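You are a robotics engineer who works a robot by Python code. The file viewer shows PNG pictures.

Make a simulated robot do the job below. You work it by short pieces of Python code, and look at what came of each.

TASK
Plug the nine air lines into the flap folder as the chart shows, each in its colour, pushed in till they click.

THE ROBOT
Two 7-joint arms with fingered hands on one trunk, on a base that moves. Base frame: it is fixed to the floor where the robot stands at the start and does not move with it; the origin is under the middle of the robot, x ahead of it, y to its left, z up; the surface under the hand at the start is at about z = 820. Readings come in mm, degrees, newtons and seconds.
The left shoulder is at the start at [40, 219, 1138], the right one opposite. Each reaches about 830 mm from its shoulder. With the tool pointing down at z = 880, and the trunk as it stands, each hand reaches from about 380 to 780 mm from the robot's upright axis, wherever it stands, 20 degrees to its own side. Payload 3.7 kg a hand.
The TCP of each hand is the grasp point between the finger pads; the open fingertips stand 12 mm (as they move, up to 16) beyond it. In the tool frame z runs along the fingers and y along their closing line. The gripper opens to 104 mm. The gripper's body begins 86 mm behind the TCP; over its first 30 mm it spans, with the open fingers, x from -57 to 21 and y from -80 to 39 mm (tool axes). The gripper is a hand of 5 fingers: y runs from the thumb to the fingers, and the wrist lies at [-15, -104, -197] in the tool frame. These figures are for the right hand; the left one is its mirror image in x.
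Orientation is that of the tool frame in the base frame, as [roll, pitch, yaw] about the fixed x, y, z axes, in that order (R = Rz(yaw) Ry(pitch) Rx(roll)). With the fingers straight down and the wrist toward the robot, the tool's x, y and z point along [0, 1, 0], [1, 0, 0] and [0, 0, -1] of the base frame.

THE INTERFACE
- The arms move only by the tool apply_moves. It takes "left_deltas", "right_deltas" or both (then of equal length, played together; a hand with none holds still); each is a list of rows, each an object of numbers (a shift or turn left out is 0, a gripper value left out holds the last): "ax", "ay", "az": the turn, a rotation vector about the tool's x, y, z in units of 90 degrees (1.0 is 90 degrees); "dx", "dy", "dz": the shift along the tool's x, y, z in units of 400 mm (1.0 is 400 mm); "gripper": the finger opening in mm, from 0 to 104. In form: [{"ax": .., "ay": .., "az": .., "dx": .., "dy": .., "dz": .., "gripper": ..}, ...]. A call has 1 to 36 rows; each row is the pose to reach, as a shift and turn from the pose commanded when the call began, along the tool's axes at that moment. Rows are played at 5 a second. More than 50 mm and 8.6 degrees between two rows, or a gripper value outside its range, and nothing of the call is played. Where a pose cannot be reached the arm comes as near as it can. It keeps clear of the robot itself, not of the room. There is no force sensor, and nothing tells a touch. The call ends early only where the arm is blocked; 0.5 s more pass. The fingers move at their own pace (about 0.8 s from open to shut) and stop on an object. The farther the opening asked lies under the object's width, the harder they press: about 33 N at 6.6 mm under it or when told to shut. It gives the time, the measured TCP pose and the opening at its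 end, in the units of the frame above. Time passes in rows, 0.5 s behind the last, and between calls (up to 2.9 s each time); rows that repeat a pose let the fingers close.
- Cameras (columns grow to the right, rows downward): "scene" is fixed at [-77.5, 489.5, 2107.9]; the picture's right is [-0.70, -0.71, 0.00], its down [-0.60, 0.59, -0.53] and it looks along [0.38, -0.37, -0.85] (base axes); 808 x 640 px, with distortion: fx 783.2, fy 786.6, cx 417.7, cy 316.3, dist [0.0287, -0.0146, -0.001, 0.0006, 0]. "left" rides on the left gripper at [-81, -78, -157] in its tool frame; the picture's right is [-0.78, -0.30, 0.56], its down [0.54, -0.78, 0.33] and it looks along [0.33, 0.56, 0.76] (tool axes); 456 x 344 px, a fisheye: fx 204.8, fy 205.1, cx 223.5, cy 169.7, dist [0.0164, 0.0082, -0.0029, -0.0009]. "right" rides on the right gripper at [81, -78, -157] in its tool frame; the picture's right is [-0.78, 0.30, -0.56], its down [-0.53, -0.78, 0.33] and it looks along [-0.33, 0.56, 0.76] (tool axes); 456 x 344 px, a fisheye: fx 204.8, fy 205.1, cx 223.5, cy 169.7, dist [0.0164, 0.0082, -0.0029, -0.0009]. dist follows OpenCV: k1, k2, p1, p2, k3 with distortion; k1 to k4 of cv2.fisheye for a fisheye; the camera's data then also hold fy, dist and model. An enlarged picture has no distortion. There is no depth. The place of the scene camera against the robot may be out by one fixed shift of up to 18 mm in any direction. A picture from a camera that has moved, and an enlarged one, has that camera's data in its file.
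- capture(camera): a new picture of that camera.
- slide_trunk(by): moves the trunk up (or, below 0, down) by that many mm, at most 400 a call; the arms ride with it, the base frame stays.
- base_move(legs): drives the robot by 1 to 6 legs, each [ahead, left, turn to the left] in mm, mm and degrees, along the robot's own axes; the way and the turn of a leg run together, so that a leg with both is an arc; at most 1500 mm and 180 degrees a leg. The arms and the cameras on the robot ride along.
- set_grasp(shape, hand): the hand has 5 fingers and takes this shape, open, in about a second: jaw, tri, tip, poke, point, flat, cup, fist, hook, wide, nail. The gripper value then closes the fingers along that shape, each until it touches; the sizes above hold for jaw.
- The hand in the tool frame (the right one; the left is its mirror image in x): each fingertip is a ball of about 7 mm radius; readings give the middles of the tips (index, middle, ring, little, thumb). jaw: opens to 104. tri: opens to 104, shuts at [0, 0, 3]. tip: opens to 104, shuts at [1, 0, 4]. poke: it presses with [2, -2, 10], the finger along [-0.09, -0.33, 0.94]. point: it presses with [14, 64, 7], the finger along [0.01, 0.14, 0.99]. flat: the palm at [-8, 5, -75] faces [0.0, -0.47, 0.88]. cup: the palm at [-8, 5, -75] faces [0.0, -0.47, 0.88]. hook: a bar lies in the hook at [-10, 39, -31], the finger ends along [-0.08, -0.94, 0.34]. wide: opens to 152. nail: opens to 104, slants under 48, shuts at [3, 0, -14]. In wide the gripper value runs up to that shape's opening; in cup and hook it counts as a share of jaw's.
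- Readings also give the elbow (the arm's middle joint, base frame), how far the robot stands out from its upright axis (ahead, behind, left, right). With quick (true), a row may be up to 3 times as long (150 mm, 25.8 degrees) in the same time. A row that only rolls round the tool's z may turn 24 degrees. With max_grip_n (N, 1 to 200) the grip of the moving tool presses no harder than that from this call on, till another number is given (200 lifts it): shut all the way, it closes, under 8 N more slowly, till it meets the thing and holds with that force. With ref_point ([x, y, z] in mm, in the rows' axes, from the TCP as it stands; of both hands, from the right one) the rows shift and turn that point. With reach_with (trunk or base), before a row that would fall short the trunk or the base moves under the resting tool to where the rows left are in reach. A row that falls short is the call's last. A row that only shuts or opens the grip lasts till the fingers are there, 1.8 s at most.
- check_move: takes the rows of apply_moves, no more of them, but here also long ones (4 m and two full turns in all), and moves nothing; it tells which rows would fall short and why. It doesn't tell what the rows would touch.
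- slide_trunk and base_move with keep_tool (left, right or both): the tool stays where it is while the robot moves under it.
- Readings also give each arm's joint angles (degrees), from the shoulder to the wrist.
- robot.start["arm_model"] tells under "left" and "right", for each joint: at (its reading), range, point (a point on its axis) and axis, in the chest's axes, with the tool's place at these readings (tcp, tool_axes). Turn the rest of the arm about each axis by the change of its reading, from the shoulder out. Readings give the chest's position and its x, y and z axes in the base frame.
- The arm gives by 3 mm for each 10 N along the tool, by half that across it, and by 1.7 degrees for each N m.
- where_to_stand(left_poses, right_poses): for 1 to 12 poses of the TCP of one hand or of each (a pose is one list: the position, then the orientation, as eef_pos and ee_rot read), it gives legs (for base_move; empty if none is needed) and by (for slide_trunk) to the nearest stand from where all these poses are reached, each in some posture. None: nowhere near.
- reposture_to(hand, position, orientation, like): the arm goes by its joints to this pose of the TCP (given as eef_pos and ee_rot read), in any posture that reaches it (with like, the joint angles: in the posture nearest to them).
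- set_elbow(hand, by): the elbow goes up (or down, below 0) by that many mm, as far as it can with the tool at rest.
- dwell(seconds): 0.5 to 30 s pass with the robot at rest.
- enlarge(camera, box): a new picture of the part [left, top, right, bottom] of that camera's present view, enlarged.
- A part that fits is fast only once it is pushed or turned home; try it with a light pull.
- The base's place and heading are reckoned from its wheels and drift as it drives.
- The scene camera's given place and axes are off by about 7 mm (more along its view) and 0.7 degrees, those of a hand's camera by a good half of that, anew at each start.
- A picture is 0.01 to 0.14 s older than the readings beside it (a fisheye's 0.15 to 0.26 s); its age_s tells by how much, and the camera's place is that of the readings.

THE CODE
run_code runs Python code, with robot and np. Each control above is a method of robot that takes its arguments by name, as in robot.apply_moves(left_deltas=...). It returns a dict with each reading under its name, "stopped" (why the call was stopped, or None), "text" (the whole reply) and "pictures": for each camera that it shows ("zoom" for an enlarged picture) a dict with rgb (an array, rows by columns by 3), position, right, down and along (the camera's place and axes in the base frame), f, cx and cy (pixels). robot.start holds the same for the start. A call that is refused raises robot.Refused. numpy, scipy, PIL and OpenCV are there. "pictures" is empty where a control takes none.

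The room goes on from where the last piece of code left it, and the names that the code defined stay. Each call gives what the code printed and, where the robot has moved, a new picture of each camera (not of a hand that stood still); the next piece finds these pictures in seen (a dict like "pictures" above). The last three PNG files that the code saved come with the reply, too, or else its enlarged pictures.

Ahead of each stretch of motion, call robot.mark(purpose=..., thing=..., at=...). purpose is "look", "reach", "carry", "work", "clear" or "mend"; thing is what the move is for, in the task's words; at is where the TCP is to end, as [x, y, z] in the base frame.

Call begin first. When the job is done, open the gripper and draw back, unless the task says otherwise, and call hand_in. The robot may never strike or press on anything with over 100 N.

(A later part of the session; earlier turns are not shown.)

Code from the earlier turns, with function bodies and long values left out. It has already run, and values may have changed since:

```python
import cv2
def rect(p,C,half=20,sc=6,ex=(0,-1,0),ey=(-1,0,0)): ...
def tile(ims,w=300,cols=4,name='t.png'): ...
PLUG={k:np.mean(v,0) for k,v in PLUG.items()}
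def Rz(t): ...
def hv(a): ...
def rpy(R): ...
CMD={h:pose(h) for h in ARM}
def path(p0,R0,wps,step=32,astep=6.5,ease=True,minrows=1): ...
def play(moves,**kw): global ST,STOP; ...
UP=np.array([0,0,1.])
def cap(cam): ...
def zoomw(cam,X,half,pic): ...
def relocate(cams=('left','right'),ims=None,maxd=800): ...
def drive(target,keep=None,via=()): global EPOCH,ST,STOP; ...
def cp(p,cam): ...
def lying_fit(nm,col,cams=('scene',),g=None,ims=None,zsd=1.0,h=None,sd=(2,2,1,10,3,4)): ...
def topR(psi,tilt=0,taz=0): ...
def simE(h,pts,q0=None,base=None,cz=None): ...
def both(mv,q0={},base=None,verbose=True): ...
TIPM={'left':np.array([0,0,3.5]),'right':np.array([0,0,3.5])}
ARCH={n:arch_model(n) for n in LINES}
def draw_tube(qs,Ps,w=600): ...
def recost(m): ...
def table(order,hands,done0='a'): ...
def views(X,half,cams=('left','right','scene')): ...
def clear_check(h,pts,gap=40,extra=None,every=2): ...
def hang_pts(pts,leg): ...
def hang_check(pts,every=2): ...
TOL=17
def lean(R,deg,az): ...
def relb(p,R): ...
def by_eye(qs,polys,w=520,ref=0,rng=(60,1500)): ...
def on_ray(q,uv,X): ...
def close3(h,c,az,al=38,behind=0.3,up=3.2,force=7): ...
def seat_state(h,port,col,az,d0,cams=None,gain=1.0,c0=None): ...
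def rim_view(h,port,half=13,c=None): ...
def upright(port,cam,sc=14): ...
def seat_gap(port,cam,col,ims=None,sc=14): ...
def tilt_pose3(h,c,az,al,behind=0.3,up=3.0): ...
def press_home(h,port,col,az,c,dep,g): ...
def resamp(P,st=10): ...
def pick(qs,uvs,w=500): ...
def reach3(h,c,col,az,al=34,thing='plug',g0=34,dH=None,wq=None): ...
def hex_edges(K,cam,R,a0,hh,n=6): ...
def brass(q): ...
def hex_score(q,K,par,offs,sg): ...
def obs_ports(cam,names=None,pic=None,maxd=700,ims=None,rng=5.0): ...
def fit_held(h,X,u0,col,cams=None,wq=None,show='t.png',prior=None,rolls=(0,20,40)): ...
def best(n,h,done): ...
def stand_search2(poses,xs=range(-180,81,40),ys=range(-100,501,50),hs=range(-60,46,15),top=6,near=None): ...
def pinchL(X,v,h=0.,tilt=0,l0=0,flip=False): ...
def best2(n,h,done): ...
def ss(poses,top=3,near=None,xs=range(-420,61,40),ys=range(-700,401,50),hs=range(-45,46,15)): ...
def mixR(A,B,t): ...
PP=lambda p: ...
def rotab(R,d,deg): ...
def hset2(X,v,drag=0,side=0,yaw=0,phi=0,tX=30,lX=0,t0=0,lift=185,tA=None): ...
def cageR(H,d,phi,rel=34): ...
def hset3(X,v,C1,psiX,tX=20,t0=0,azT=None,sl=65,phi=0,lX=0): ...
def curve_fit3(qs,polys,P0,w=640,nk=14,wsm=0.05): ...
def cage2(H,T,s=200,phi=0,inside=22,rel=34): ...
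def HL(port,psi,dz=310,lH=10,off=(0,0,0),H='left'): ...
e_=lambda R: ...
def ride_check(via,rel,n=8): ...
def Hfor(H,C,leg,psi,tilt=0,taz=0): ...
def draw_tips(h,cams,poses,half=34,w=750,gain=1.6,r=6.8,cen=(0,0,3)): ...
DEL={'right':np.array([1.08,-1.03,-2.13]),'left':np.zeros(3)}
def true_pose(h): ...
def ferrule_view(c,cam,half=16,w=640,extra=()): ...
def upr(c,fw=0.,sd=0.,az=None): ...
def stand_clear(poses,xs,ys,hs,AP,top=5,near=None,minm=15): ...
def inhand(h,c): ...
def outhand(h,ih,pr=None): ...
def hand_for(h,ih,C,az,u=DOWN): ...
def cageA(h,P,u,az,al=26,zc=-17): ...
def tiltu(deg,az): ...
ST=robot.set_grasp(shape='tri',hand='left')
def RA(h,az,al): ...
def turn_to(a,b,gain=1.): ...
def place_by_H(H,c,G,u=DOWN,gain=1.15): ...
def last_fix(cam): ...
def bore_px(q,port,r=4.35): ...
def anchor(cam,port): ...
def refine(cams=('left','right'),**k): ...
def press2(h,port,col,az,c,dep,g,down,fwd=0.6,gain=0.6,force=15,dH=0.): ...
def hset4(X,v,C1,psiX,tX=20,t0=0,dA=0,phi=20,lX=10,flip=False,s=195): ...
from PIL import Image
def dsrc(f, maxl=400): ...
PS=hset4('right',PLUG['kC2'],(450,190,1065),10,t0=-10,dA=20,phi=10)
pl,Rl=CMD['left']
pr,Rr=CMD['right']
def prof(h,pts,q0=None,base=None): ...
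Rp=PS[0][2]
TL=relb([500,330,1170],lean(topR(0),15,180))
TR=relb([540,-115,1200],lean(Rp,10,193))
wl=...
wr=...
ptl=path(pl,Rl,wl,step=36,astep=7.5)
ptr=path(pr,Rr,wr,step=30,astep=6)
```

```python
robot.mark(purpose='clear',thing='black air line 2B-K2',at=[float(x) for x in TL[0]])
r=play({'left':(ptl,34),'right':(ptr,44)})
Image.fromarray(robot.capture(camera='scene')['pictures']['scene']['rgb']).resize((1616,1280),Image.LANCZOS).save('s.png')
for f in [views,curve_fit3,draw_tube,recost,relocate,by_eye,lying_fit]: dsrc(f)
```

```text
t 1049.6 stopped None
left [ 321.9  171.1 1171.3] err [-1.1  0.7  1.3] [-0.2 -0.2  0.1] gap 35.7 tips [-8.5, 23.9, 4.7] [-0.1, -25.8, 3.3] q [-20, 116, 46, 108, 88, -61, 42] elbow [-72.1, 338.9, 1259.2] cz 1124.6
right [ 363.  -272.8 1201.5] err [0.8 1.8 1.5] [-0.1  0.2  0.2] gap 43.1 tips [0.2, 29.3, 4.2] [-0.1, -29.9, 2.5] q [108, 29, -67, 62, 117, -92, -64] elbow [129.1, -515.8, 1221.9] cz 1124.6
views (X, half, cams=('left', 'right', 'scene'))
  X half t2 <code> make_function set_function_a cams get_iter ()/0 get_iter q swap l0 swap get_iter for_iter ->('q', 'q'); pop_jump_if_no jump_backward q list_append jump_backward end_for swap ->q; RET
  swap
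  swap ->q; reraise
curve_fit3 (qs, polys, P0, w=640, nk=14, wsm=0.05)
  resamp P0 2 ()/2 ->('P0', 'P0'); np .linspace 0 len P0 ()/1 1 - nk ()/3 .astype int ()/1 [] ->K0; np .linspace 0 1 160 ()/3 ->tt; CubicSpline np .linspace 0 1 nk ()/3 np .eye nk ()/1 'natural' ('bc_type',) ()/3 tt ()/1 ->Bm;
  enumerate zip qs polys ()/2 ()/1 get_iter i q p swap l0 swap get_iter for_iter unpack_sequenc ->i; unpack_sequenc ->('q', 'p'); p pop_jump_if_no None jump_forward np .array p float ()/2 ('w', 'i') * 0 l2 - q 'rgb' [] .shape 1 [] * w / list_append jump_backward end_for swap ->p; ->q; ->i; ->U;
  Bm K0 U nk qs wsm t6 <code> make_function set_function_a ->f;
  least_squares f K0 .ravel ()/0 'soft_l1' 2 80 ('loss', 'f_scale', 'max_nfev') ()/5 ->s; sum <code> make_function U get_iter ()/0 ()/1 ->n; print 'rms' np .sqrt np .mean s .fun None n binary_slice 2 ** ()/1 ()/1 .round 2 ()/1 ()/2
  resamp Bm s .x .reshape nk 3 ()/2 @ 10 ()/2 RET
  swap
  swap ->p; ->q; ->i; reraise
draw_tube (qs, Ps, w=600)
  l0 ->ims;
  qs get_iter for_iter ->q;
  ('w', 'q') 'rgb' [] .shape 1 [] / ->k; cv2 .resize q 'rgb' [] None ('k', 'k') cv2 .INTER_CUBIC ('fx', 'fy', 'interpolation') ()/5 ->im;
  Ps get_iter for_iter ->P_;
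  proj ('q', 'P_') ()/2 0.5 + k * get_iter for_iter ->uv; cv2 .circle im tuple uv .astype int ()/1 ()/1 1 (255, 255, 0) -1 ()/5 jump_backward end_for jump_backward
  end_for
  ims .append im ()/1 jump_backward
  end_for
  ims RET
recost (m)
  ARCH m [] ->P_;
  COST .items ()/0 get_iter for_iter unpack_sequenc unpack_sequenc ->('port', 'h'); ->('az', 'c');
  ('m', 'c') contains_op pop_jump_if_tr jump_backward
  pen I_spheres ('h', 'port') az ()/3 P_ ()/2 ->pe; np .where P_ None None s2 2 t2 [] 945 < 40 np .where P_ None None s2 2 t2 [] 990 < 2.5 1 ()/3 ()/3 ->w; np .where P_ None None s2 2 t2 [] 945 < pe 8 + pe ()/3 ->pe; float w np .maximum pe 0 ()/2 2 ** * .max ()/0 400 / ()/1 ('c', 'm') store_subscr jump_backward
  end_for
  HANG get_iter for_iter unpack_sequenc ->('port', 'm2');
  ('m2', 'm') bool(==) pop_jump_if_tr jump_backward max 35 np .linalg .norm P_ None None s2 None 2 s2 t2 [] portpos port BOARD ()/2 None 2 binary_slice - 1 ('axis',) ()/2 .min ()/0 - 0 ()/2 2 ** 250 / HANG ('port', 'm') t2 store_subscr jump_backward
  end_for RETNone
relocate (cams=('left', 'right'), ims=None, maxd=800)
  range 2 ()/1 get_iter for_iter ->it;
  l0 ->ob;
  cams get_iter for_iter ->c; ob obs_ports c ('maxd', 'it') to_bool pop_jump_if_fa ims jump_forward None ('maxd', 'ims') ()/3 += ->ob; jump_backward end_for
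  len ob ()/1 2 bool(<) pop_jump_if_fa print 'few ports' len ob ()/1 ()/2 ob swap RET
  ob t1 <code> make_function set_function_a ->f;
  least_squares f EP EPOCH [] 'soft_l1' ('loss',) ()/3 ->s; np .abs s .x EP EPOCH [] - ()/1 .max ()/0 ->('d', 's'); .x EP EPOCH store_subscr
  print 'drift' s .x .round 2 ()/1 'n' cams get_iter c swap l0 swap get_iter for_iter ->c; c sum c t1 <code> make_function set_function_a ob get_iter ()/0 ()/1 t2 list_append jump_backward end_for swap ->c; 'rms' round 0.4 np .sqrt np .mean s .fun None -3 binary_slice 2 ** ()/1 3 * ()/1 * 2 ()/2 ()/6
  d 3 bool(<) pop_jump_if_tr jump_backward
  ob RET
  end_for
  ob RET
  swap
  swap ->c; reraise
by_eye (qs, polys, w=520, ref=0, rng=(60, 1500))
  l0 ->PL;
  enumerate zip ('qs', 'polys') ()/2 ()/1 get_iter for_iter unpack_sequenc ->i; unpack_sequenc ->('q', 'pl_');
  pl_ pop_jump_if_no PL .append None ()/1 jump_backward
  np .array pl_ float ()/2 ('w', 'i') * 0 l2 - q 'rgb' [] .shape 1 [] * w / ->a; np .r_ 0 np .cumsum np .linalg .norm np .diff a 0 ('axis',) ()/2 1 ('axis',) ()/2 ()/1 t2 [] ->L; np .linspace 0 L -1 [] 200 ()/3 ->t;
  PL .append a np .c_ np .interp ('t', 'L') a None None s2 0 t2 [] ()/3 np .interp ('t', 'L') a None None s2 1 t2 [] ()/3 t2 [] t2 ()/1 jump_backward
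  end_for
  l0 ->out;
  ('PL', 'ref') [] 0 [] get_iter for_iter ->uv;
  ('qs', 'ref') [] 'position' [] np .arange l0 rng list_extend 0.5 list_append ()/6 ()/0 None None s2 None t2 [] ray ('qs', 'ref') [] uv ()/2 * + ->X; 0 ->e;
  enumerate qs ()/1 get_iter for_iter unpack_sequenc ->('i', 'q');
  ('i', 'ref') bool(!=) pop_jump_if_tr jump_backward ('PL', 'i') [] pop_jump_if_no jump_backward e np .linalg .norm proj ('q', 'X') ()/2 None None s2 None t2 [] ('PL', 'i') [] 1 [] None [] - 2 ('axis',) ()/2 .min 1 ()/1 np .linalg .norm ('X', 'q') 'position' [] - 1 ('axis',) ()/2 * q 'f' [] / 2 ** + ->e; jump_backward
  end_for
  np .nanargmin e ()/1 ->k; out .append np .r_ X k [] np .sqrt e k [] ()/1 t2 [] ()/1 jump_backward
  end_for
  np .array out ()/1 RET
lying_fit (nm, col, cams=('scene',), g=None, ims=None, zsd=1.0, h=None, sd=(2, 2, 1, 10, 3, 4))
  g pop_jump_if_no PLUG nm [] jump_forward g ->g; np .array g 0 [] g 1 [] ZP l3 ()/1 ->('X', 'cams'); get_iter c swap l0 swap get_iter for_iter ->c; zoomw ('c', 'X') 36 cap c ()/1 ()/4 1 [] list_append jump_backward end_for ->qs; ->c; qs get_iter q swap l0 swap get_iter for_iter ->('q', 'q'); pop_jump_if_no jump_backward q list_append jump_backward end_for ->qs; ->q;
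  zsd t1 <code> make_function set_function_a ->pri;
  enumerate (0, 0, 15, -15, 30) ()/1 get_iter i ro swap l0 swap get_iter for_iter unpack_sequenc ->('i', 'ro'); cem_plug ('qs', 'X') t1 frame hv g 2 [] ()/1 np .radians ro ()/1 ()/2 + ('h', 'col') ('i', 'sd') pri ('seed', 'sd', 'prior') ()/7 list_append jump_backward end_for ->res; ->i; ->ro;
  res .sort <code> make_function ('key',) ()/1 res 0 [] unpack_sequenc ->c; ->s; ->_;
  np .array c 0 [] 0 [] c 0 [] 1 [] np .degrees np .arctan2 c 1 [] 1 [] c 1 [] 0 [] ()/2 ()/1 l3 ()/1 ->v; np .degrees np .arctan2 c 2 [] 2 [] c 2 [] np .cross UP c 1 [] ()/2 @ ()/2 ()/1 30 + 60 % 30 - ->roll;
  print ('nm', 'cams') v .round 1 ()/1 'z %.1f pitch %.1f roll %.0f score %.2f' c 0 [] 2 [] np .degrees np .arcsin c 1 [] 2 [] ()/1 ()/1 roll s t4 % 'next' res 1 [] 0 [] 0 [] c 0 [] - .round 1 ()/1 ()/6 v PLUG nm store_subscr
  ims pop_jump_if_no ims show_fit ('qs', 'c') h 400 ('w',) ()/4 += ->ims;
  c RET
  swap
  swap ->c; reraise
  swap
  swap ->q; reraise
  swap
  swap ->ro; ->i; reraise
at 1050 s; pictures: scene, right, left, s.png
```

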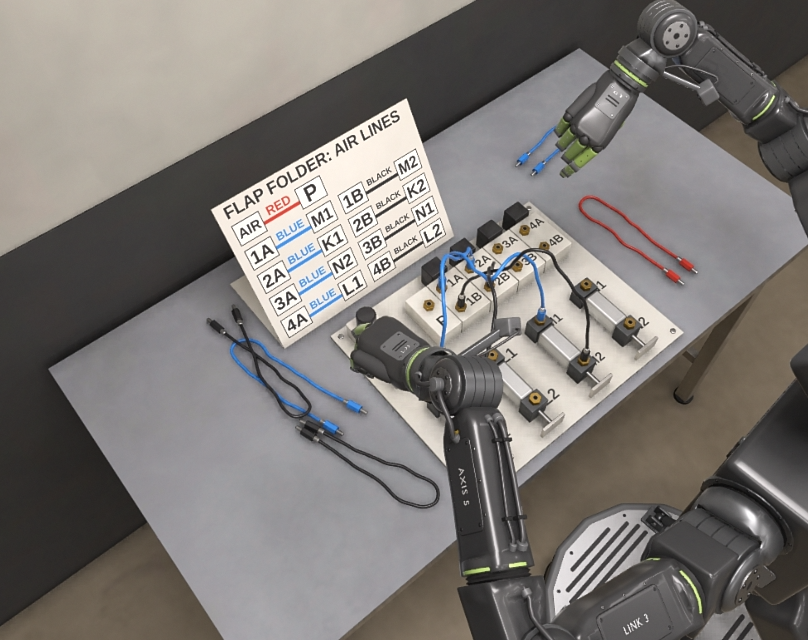

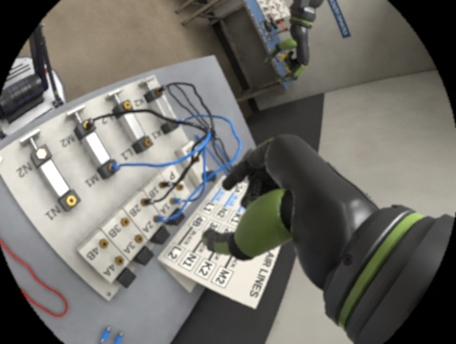

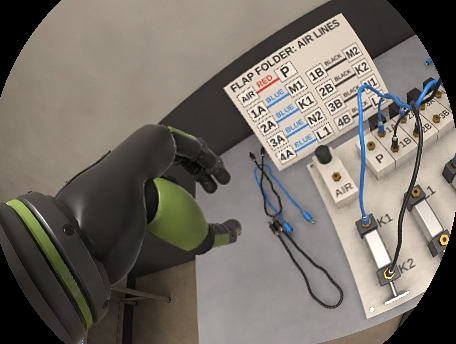

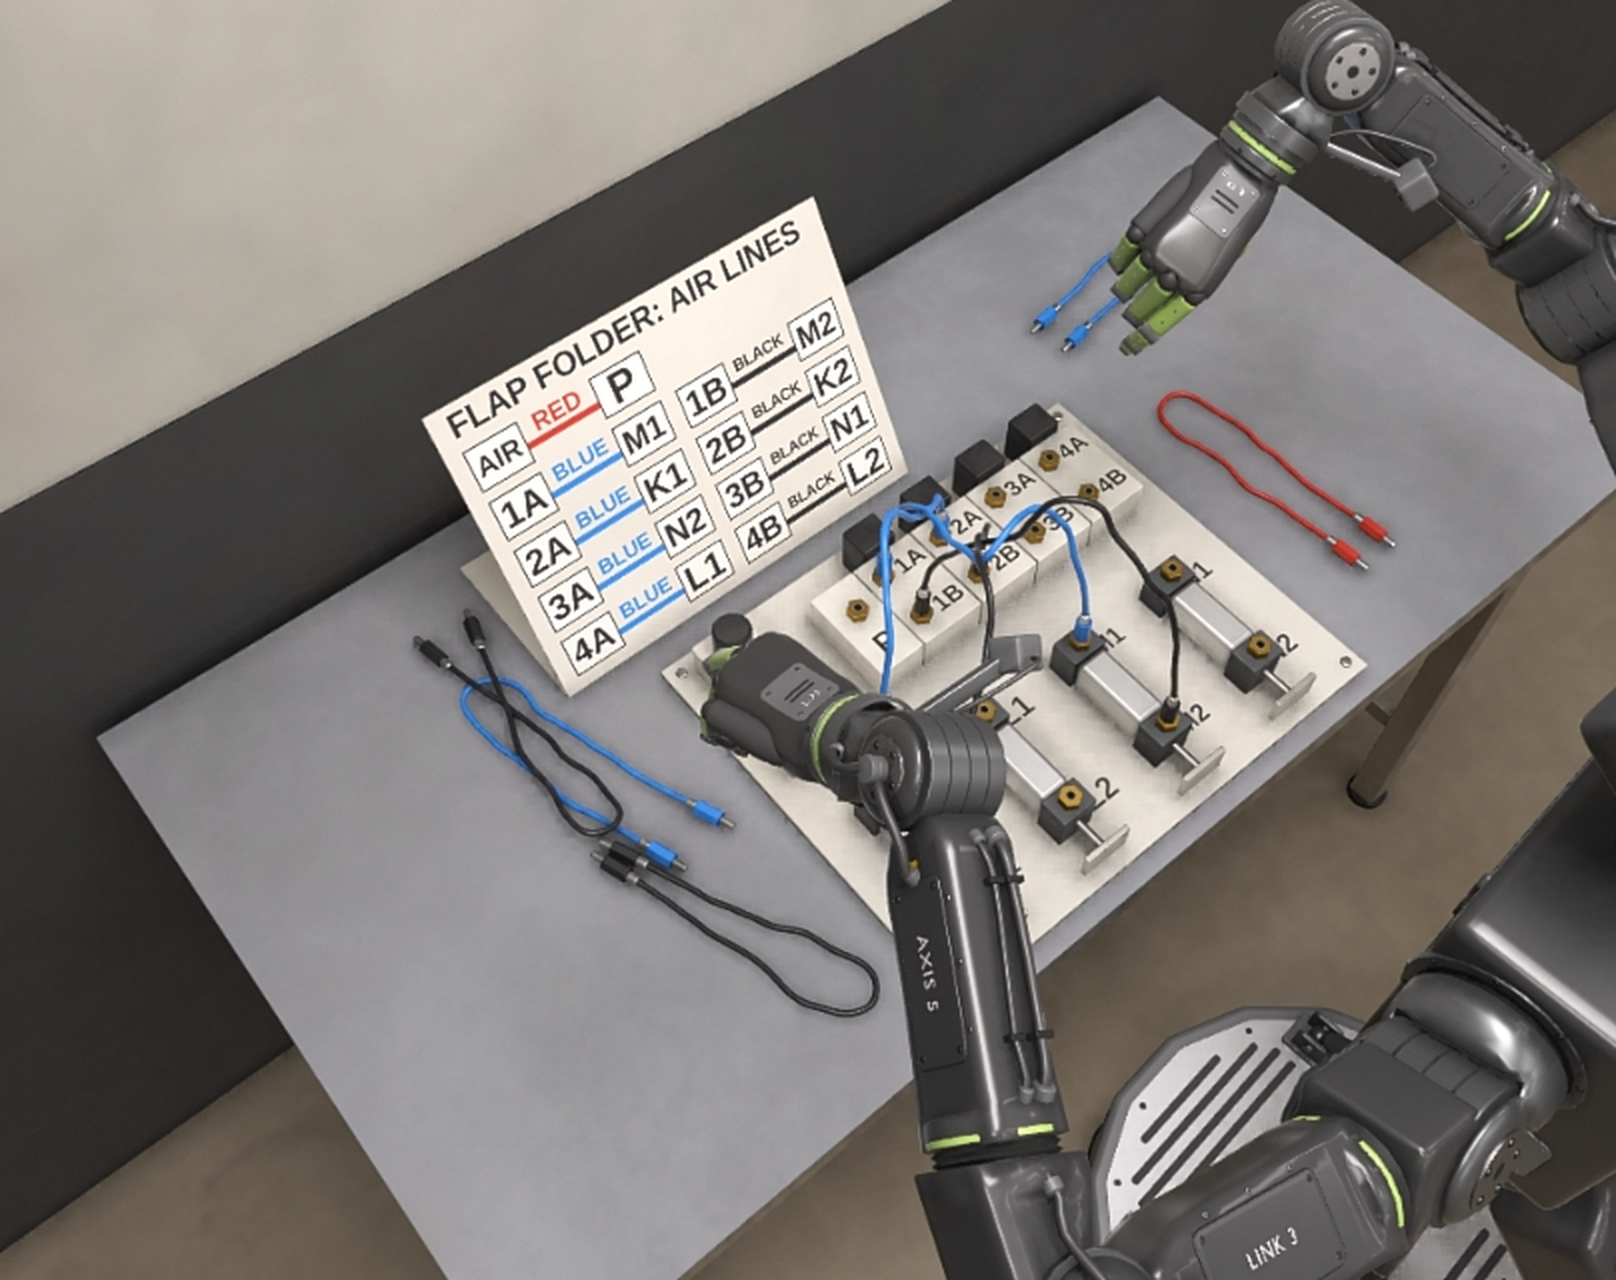

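```python
relocate()
QS=views(np.array([360,-90,1000.]),210)
def grid_ims(qs,w=640,Ps=None,step=80):
    ims=draw_tube(qs,Ps if Ps is not None else [],w=w)
    out=[]
    for i,im in enumerate(ims):
        im=im.copy()
        for x in range(0,w,step):
            cv2.line(im,(x,0),(x,6),(255,0,0),1); cv2.putText(im,str(x+i*w),(x+2,16),0,0.35,(255,0,0),1)
        for y in range(0,im.shape[0],step):
            cv2.line(im,(0,y),(6,y),(255,0,0),1); cv2.putText(im,str(y),(8,y+4),0,0.35,(255,0,0),1)
        out.append(im)
    hh=max(o.shape[0] for o in out)
    out=[np.pad(o,((0,hh-o.shape[0]),(0,0),(0,0))) for o in out]
    return np.hstack(out)
Image.fromarray(grid_ims(QS)).save('t.png')
Image.fromarray(grid_ims(QS,Ps=[ARCH[m] for m in 'abef'])).save('t2.png')
```

```text
drift [-3.11 -4.16  0.03] n [('left', 8), ('right', 11)] rms 1.96
drift [-3.16 -4.23  0.04] n [('left', 8), ('right', 11)] rms 1.97
at 1050 s; pictures: t.png, t2.png
```

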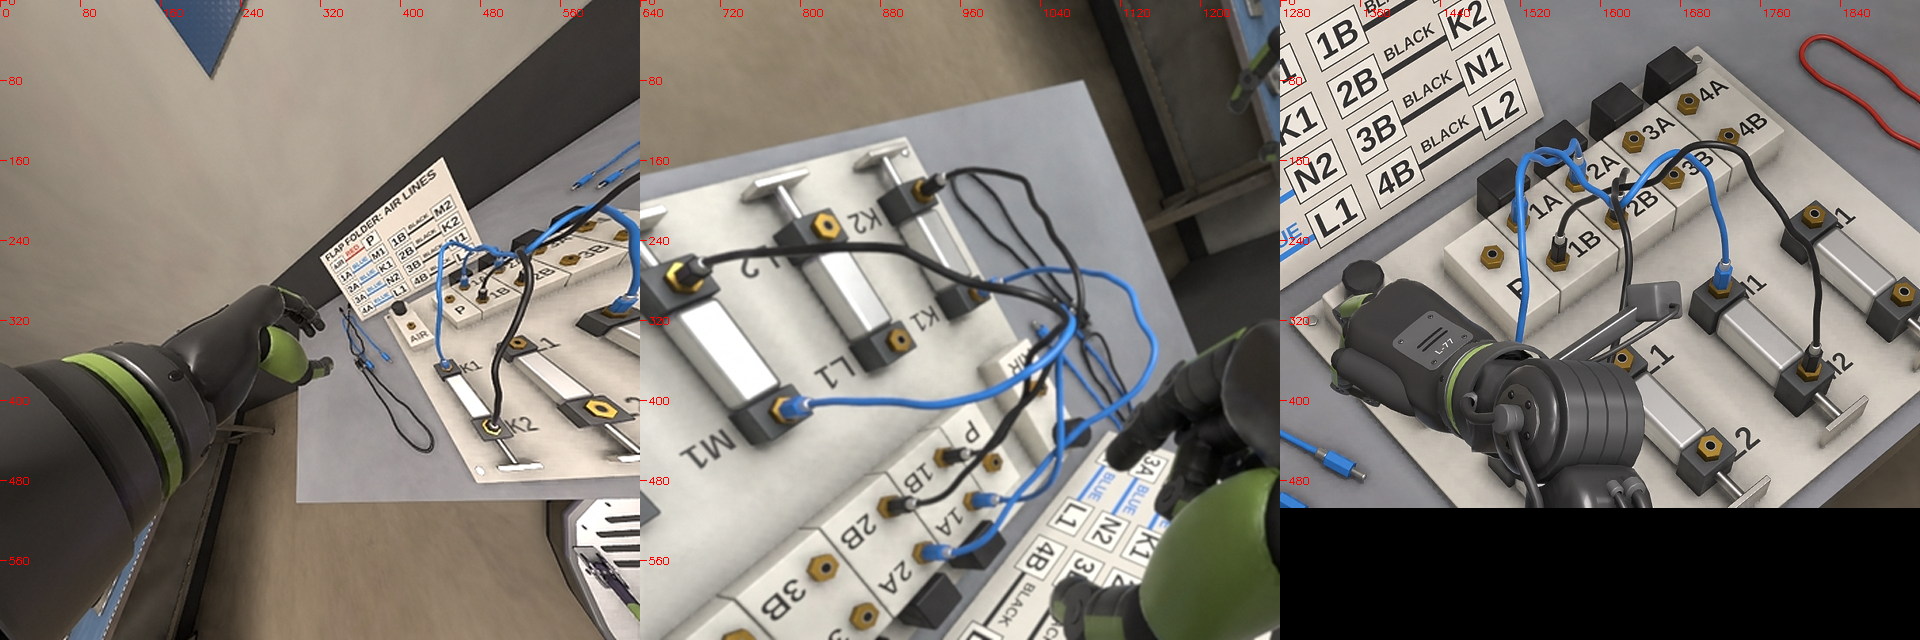

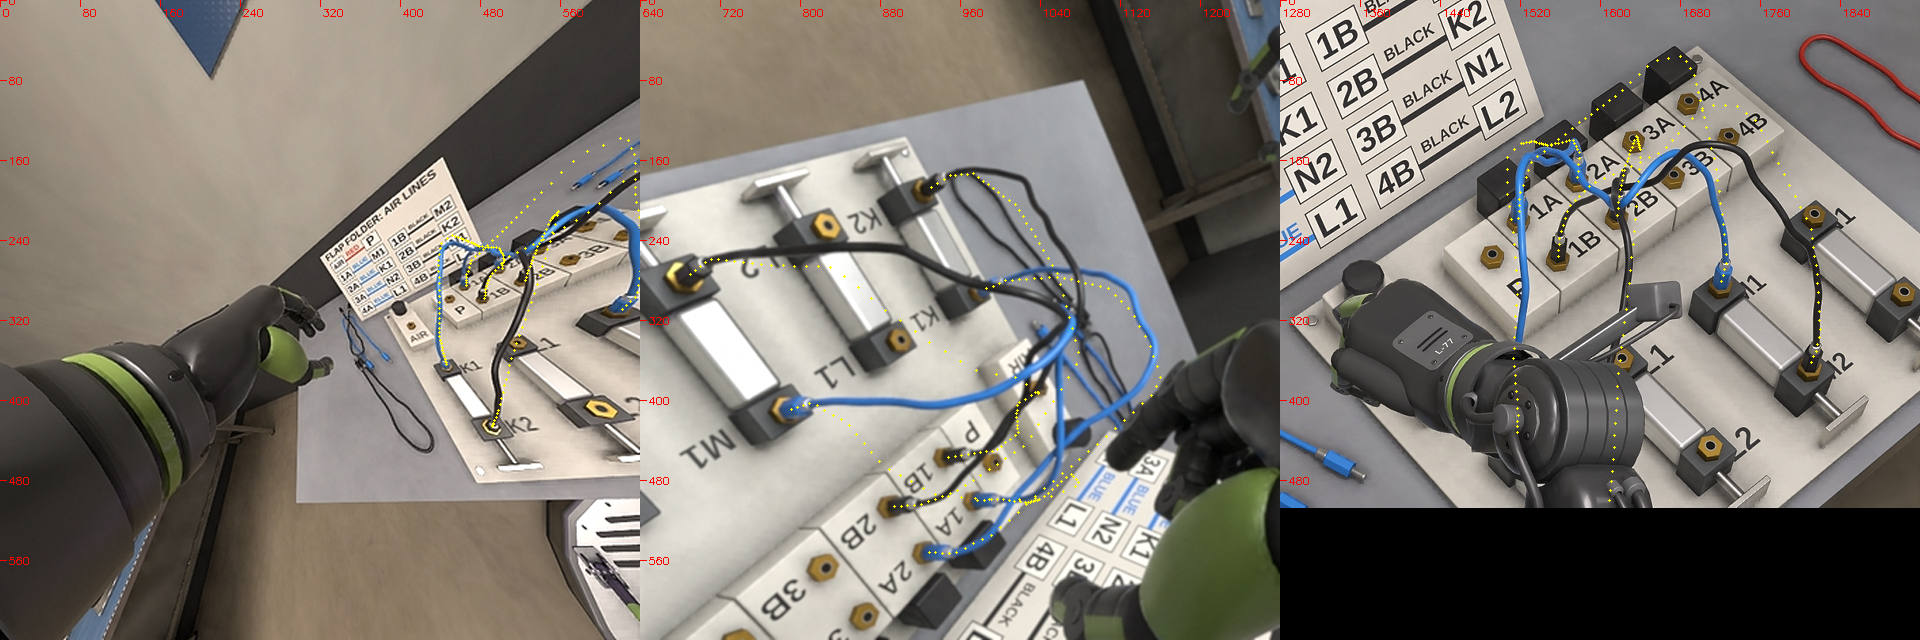

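```python
POLY={'a':[[(497,252),(475,248),(450,242),(441,252),(442,290),(441,330),(445,360)],
 [(930,552),(965,550),(995,535),(1010,505),(1045,465),(1075,432),(1115,410),(1145,390),(1155,350),(1140,310),(1115,278),(1070,270),(1030,275),(990,288)],
 [(1578,178),(1578,150),(1560,155),(1535,153),(1522,170),(1522,230),(1524,290),(1521,340)]],
'e':[[(467,285),(468,255),(490,247),(520,250),(545,228),(570,210),(595,208),(620,228),(635,270),(628,300)],
 [(975,500),(1010,501),(1040,495),(1058,470),(1060,420),(1058,370),(1068,335),(1072,318),(1040,360),(1000,385),(940,403),(880,403),(810,405)],
 [(1520,215),(1520,180),(1530,155),(1560,157),(1585,180),(1615,202),(1635,190),(1655,163),(1680,152),(1705,170),(1720,210),(1723,265)]],
'f':[[(483,295),(488,265),(520,252),(560,225),(600,205),(640,180)],
 [(945,457),(985,455),(1005,430),(1030,380),(1055,340),(1065,310),(1030,295),(980,278),(930,255),(860,247),(780,248),(720,258)],
 [(1558,255),(1562,220),(1580,200),(1620,190),(1650,175),(1680,152),(1710,143),(1745,155),(1770,195),(1800,230),(1818,260),(1818,310),(1815,365)]],
'b':[[(522,278),(520,250),(527,265),(522,300),(505,340),(497,380),(494,420)],
 [(890,506),(935,500),(970,475),(1000,435),(1025,400),(1050,360),(1075,320),(1078,290),(1065,255),(1040,215),(1025,185),(990,172),(950,175)],
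 [(1617,215),(1620,180),(1618,195),(1626,240),(1628,280),(1622,320)]]}
NEW={}
for m in 'aefb':
    P0=ARCH[m].copy()
    if m in 'ef':
        k=np.sin(np.linspace(0,np.pi,len(P0)))**2; P0=P0+np.outer(k,[-15,60,-10])
    NEW[m]=curve_fit3(QS,POLY[m],P0)
    print(m,len(NEW[m])*10,np.round(NEW[m][::4]).astype(int).tolist())
Image.fromarray(grid_ims(QS,Ps=list(NEW.values()))).save('t2.png')
```

```text
rms 0.99
a 560 [[481, -200, 884], [482, -199, 923], [485, -175, 954], [461, -157, 980], [447, -137, 1012], [437, -109, 1038], [436, -87, 1071], [427, -58, 1095], [401, -29, 1096], [372, -8, 1078], [352, 11, 1050], [344, 22, 1012], [338, 29, 973], [334, 32, 934]]
rms 3.42
e 730 [[487, -129, 883], [490, -130, 922], [488, -129, 962], [473, -128, 999], [444, -124, 1025], [406, -124, 1034], [369, -140, 1032], [346, -136, 1058], [343, -119, 1094], [342, -147, 1098], [375, -151, 1081], [393, -150, 1056], [365, -172, 1039], [337, -200, 1036], [314, -231, 1043], [295, -240, 1011], [315, -234, 979], [334, -220, 951], [317, -207, 917]]
rms 1.14
f 650 [[433, -124, 881], [442, -118, 920], [428, -110, 956], [413, -99, 991], [401, -100, 1028], [376, -125, 1044], [357, -110, 1069], [345, -106, 1100], [331, -138, 1120], [307, -166, 1128], [280, -173, 1101], [252, -179, 1073], [235, -195, 1040], [220, -197, 1004], [208, -191, 967], [204, -194, 927], [197, -196, 888]]
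rms 1.9
b 590 [[427, -195, 880], [426, -191, 920], [437, -185, 958], [420, -185, 989], [394, -182, 1018], [380, -165, 1051], [361, -141, 1077], [346, -109, 1095], [333, -74, 1085], [307, -48, 1069], [287, -22, 1046], [271, 9, 1028], [246, 18, 999], [230, 28, 964], [224, 42, 928]]
at 1050 s; pictures: t2.png
```

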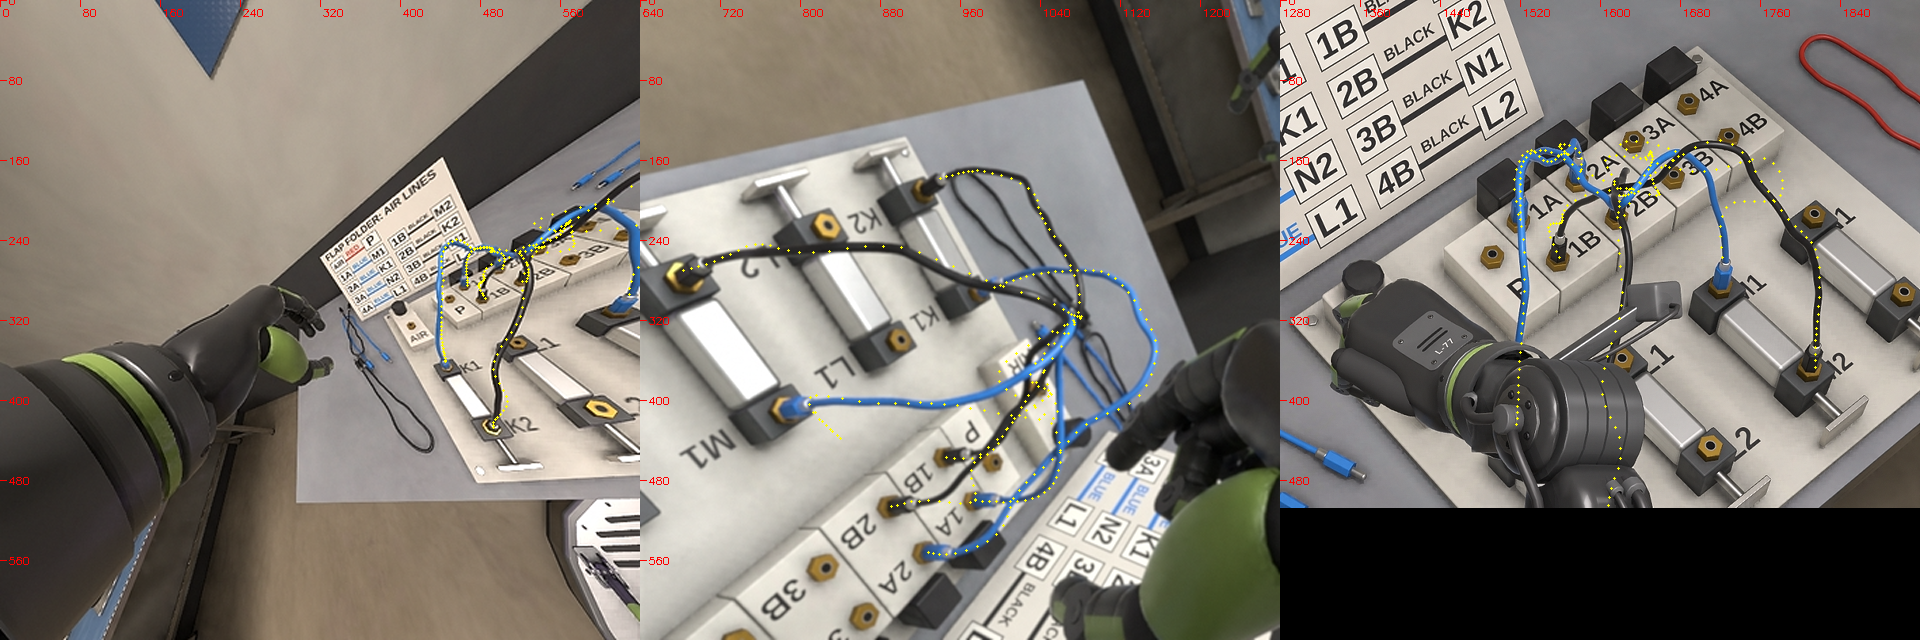

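```python
P0=np.array([(488,-128,884),(488,-128,960),(465,-125,1005),(410,-122,1040),(365,-120,1075),(345,-135,1100),(335,-165,1085),(330,-190,1030),(318,-203,960),(311,-205,884)],float)
NEW['e']=curve_fit3(QS,POLY['e'],P0,nk=11,wsm=0.15)
for m in 'fb': NEW[m]=curve_fit3(QS,POLY[m],NEW[m],nk=11,wsm=0.15)
for m in 'efb': print(m,len(NEW[m])*10,np.round(NEW[m][::4]).astype(int).tolist())
Image.fromarray(grid_ims(QS,Ps=list(NEW.values()))).save('t2.png')
```

```text
rms 2.28
rms 3.21
rms 2.33
e 600 [[487, -129, 883], [490, -130, 923], [488, -129, 963], [473, -127, 1000], [443, -123, 1026], [408, -114, 1042], [375, -99, 1058], [351, -90, 1089], [341, -104, 1121], [347, -137, 1100], [352, -163, 1071], [347, -184, 1037], [334, -197, 1002], [324, -201, 964], [316, -203, 925]]
f 590 [[435, -122, 878], [434, -123, 918], [430, -118, 957], [420, -108, 995], [397, -111, 1027], [371, -119, 1056], [350, -129, 1089], [331, -145, 1120], [303, -167, 1124], [274, -175, 1097], [249, -182, 1067], [230, -195, 1034], [218, -199, 996], [210, -195, 957], [201, -192, 918]]
b 530 [[430, -192, 875], [430, -193, 915], [426, -182, 953], [417, -161, 986], [402, -143, 1018], [378, -129, 1047], [358, -110, 1076], [336, -82, 1090], [312, -55, 1074], [293, -28, 1051], [272, 0, 1032], [251, 21, 1006], [235, 31, 971], [225, 41, 933]]
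at 1050 s; pictures: t2.png
```

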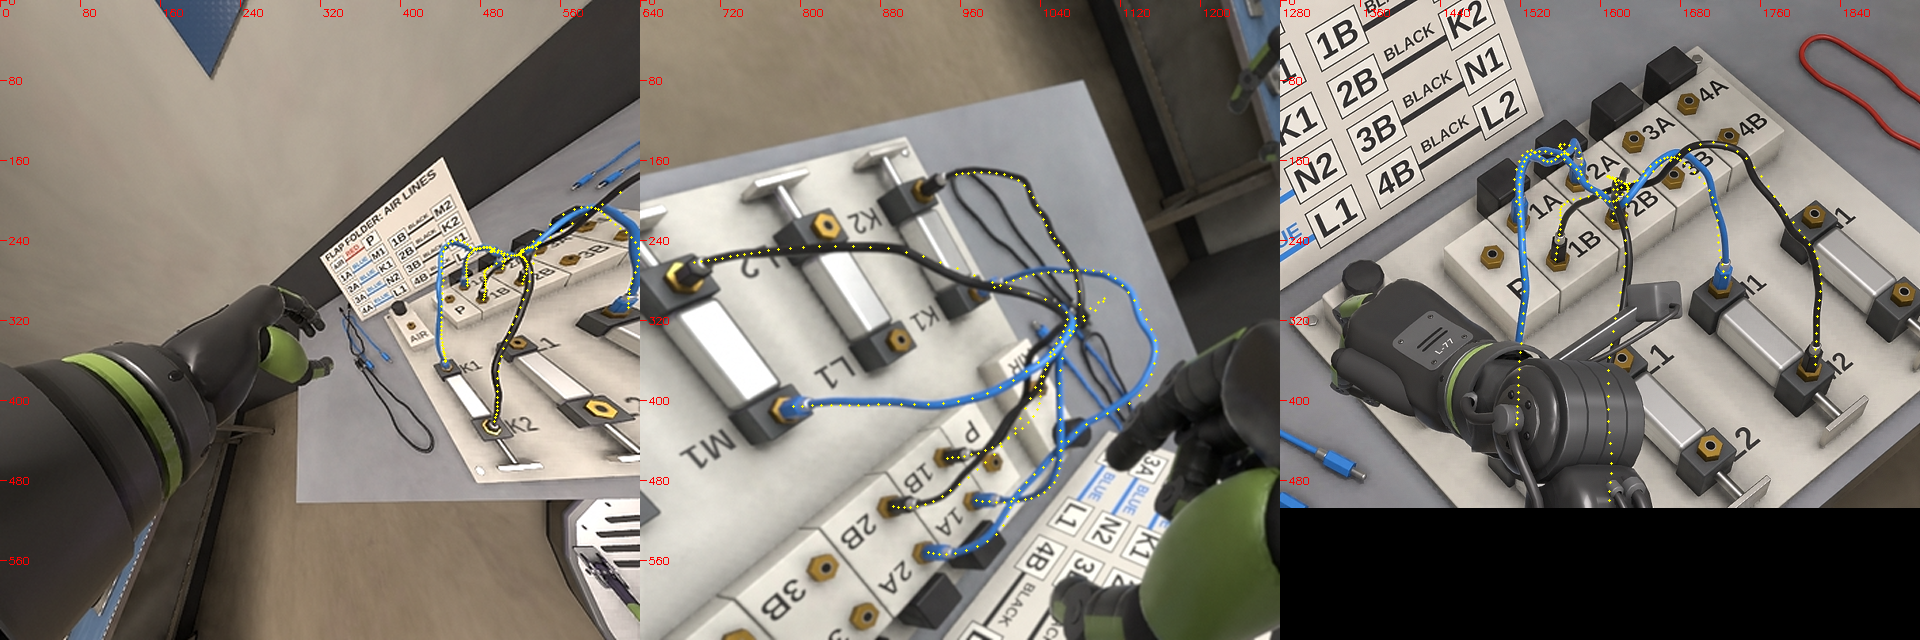

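```python
for m in 'abef': ARCH[m]=NEW[m]; recost(m)
AP=np.vstack([ARCH[m] for m in 'abef'])
dsrc(ride_check); dsrc(table); dsrc(hang_check); dsrc(Hfor); dsrc(hang_pts)
def relpose(h):
    b=np.array(ST['robot x, y, heading']); Rb=Rz(np.radians(b[2])); p,R=CMD[h]
    return Rb.T@(p-np.r_[b[:2],0]),Rb.T@R
ride_check([(-160,350,0)],{h:relpose(h) for h in ('left','right')})
ims=[]
q=cp(cap('scene'),'scene')
z=zoomw('scene',np.array([400,215,826.]),130,cap('scene'))[1]
z2=zoomw('left',np.array([400,215,826.]),130,cap('left'))[1]
tile([rect(z,np.array([380,215,826.]),half=150,sc=3),rect(z2,np.array([380,215,826.]),half=150,sc=3)],w=900,cols=2)
```

```text
ride_check (via, rel, n=8)
  base_now ()/0 0 [] ->b; np .vstack ARCH get_iter m swap l0 swap get_iter for_iter ->m; LINES m [] 0 [] DONE contains_op pop_jump_if_tr jump_backward ARCH m [] list_append jump_backward end_for swap ->m; ()/1 ->AP;
  via get_iter for_iter ->g;
  m0 ->o;
  np .linspace 0 1 n ()/3 get_iter for_iter ->t;
  b np .array g ()/1 b - t * + ->bb; Rz np .radians bb 2 [] ()/1 ()/1 ->Rb;
  rel .items ()/0 get_iter for_iter unpack_sequenc ->h; unpack_sequenc ->('p', 'R');
  np .r_ bb None 2 binary_slice 0 t2 [] ('Rb', 'p') @ + ->('pw', 'Rb'); R @ ->Rw; ik_best ('h', 'pw') ('Rw', 'bb') -1 ('sg',) ()/5 unpack_sequenc ->m; ->Q; ->E; arm_spheres ('h', 'pw') Rw E 30 ()/5 ->S; o .setdefault h l0 ()/2 .append round pen S AP ()/2 .max ()/0 neg ()/1 ()/1
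  h H bool(==) pop_jump_if_tr jump_backward OFF to_bool pop_jump_if_tr jump_backward
  np .arctan2 Rw (1, 1) [] Rw (0, 1) [] ()/2 np .arctan2 RH0 (1, 1) [] RH0 (0, 1) [] ()/2 - ->a;
  OFF get_iter for_iter ->leg;
  pw Rz a ()/1 OFF leg [] @ + ->c_; np .vstack c_ 27 UP * - c_ np .linspace 0 1 25 ()/3 None None s2 None t2 [] pw c_ - * + l2 ()/1 ->Xs; o .setdefault leg l0 ()/2 .append round np .linalg .norm Xs None None s2 None t2 [] AP None [] - 2 ('axis',) ()/2 .min ()/0 ()/1 ()/1 jump_backward
  end_for jump_backward
  end_for jump_backward
  end_for
  print ('g', 'o') ()/2 np .array g float ()/2 ->b; jump_backward
  end_for RETNone
  swap
  swap ->m; reraise
table (order, hands, done0='a')
  set done0 ()/1 ->done;
  zip ('order', 'hands') ()/2 get_iter for_iter unpack_sequenc ->('n', 'hh');
  'left' 'right' ('l', 'r') c2 hh [] ->h;
  LINES n [] None 2 binary_slice get_iter for_iter ->p; print n p h 'hang %.1f' sum p t1 <code> make_function set_function_a done get_iter ()/0 ()/1 % ' ' .join done h p t3 <code> make_function set_function_a AZS h [] get_iter ()/0 ()/1 ()/5 jump_backward end_for
  done .add n ()/1 jump_backward
  end_for RETNone
hang_check (pts, every=2)
  np .vstack ARCH get_iter m swap l0 swap get_iter for_iter ->m; LINES m [] 0 [] DONE contains_op pop_jump_if_tr jump_backward ARCH m [] list_append jump_backward end_for swap ->m; ()/1 ->AP; toW np .array pts get_iter p R swap l0 swap get_iter for_iter unpack_sequenc ->('p', 'R'); p list_append jump_backward end_for swap ->R; ->p; ()/1 ()/1 ->Hs;
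  OFF get_iter for_iter ->leg;
  hang_pts ('pts', 'leg') ()/2 ->C; l0 ->o;
  list zip ('C', 'Hs') ()/2 ()/1 None None every neg s3 [] None None -1 s3 [] get_iter for_iter unpack_sequenc ->('c_', 'h_');
  np .array np .arange -27 h_ 2 [] c_ 2 [] - 40 - 8 ()/3 get_iter z swap l0 swap get_iter for_iter ->('z', 'c_'); UP z * + list_append jump_backward end_for swap ->z; ()/1 ->('X', 'o'); .append round np .linalg .norm X None None s2 None t2 [] AP None [] - 2 ('axis',) ()/2 .min ()/0 ()/1 ()/1 jump_backward
  end_for
  print leg 'to tubes' o 'tip z' C None None every neg s3 [] None None -1 s3 2 t2 [] 27 - .round ()/0 .astype int ()/1 .tolist ()/0 ()/5 jump_backward
  end_for RETNone
  swap
  swap ->m; reraise
  swap
  swap ->R; ->p; reraise
  swap
  swap ->z; reraise
Hfor (H, C, leg, psi, tilt=0, taz=0)
  Rz np .radians psi PSI0 - ()/1 ()/1 ->('Q', 'C'); Q OFF leg [] @ - lean Q RH0 @ ('tilt', 'taz') ()/3 t2 RET
hang_pts (pts, leg)
  l0 ->out;
  pts get_iter for_iter unpack_sequenc ->('p', 'R');
  epT EPOCH ()/1 unpack_sequenc ->('Re', '_'); ('Re', 'R') @ ->Rw; np .arctan2 Rw (1, 1) [] Rw (0, 1) [] ()/2 np .arctan2 RH0 (1, 1) [] RH0 (0, 1) [] ()/2 - ->('a', 'out'); .append toW p ()/1 Rz a ()/1 OFF leg [] @ + ()/1 jump_backward
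  end_for
  np .array out ()/1 RET
(-160, 350, 0) {'left': [190, 252, 318, 385, 441, 499, 561, 625], 'long': [148, 217, 287, 359, 431, 503, 575, 647], 'short': [57, 126, 197, 267, 338, 408, 480, 551], 'right': [108, 73, 70, 77, 96, 128, 177, 207]}
Traceback (most recent call last):
  File "code421", line 12, in <module>
    tile([rect(z,np.array([380,215,826.]),half=150,sc=3),rect(z2,np.array([380,215,826.]),half=150,sc=3)],w=900,cols=2)
    ~~~~^^^^^^^^^^^^^^^^^^^^^^^^^^^^^^^^^^^^^^^^^^^^^^^^^^^^^^^^^^^^^^^^^^^^^^^^^^^^^^^^^^^^^^^^^^^^^^^^^^^^^^^^^^^^^^^
  File "code6", line 76, in tile
    ims=[cv2.resize(i,(w,int(w*i.shape[0]/i.shape[1])),interpolation=cv2.INTER_AREA if i.shape[1]>w else cv2.INTER_CUBIC) for i in ims]
                               ^^^^^^^
AttributeError: 'tuple' object has no attribute 'shape'
at 1050 s; pictures: 7786_zoom.png, 7788_zoom.png
```

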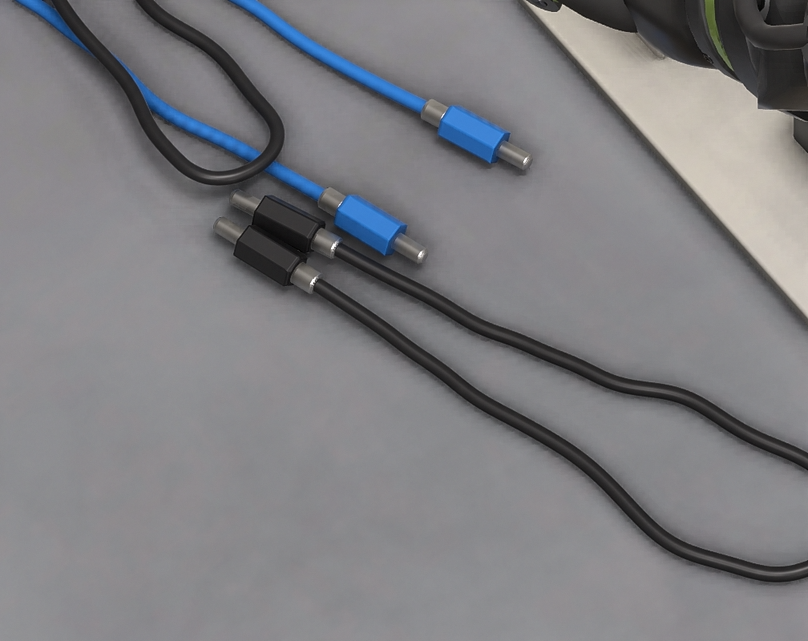

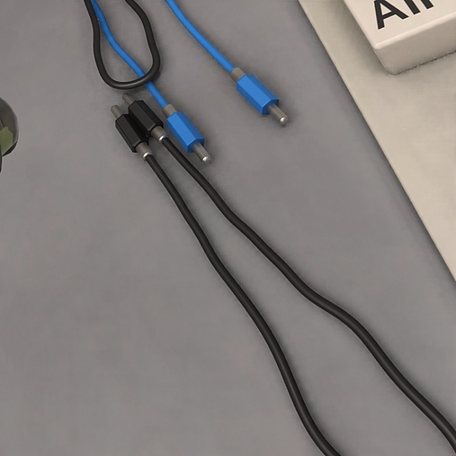

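```python
robot.mark(purpose='reach',thing='black air line for 3B-N1',at=[457,235,900])
r=robot.set_grasp(shape='tip',hand='left'); ST=r
drive((-160,350,0))
relocate()
Image.fromarray(robot.capture(camera='scene')['pictures']['scene']['rgb']).resize((1212,960),Image.LANCZOS).save('s.png')
```

```text
legs [[20.5, 513.0, 0.1]] now [-157.4  362.6   -0.1] stopped None t 1054.0 [('left', [341.0, 690.0, 1170.0]), ('right', [384.0, 247.0, 1201.0])]
few ports 1
at 1055 s; pictures: scene, right, left, s.png
```

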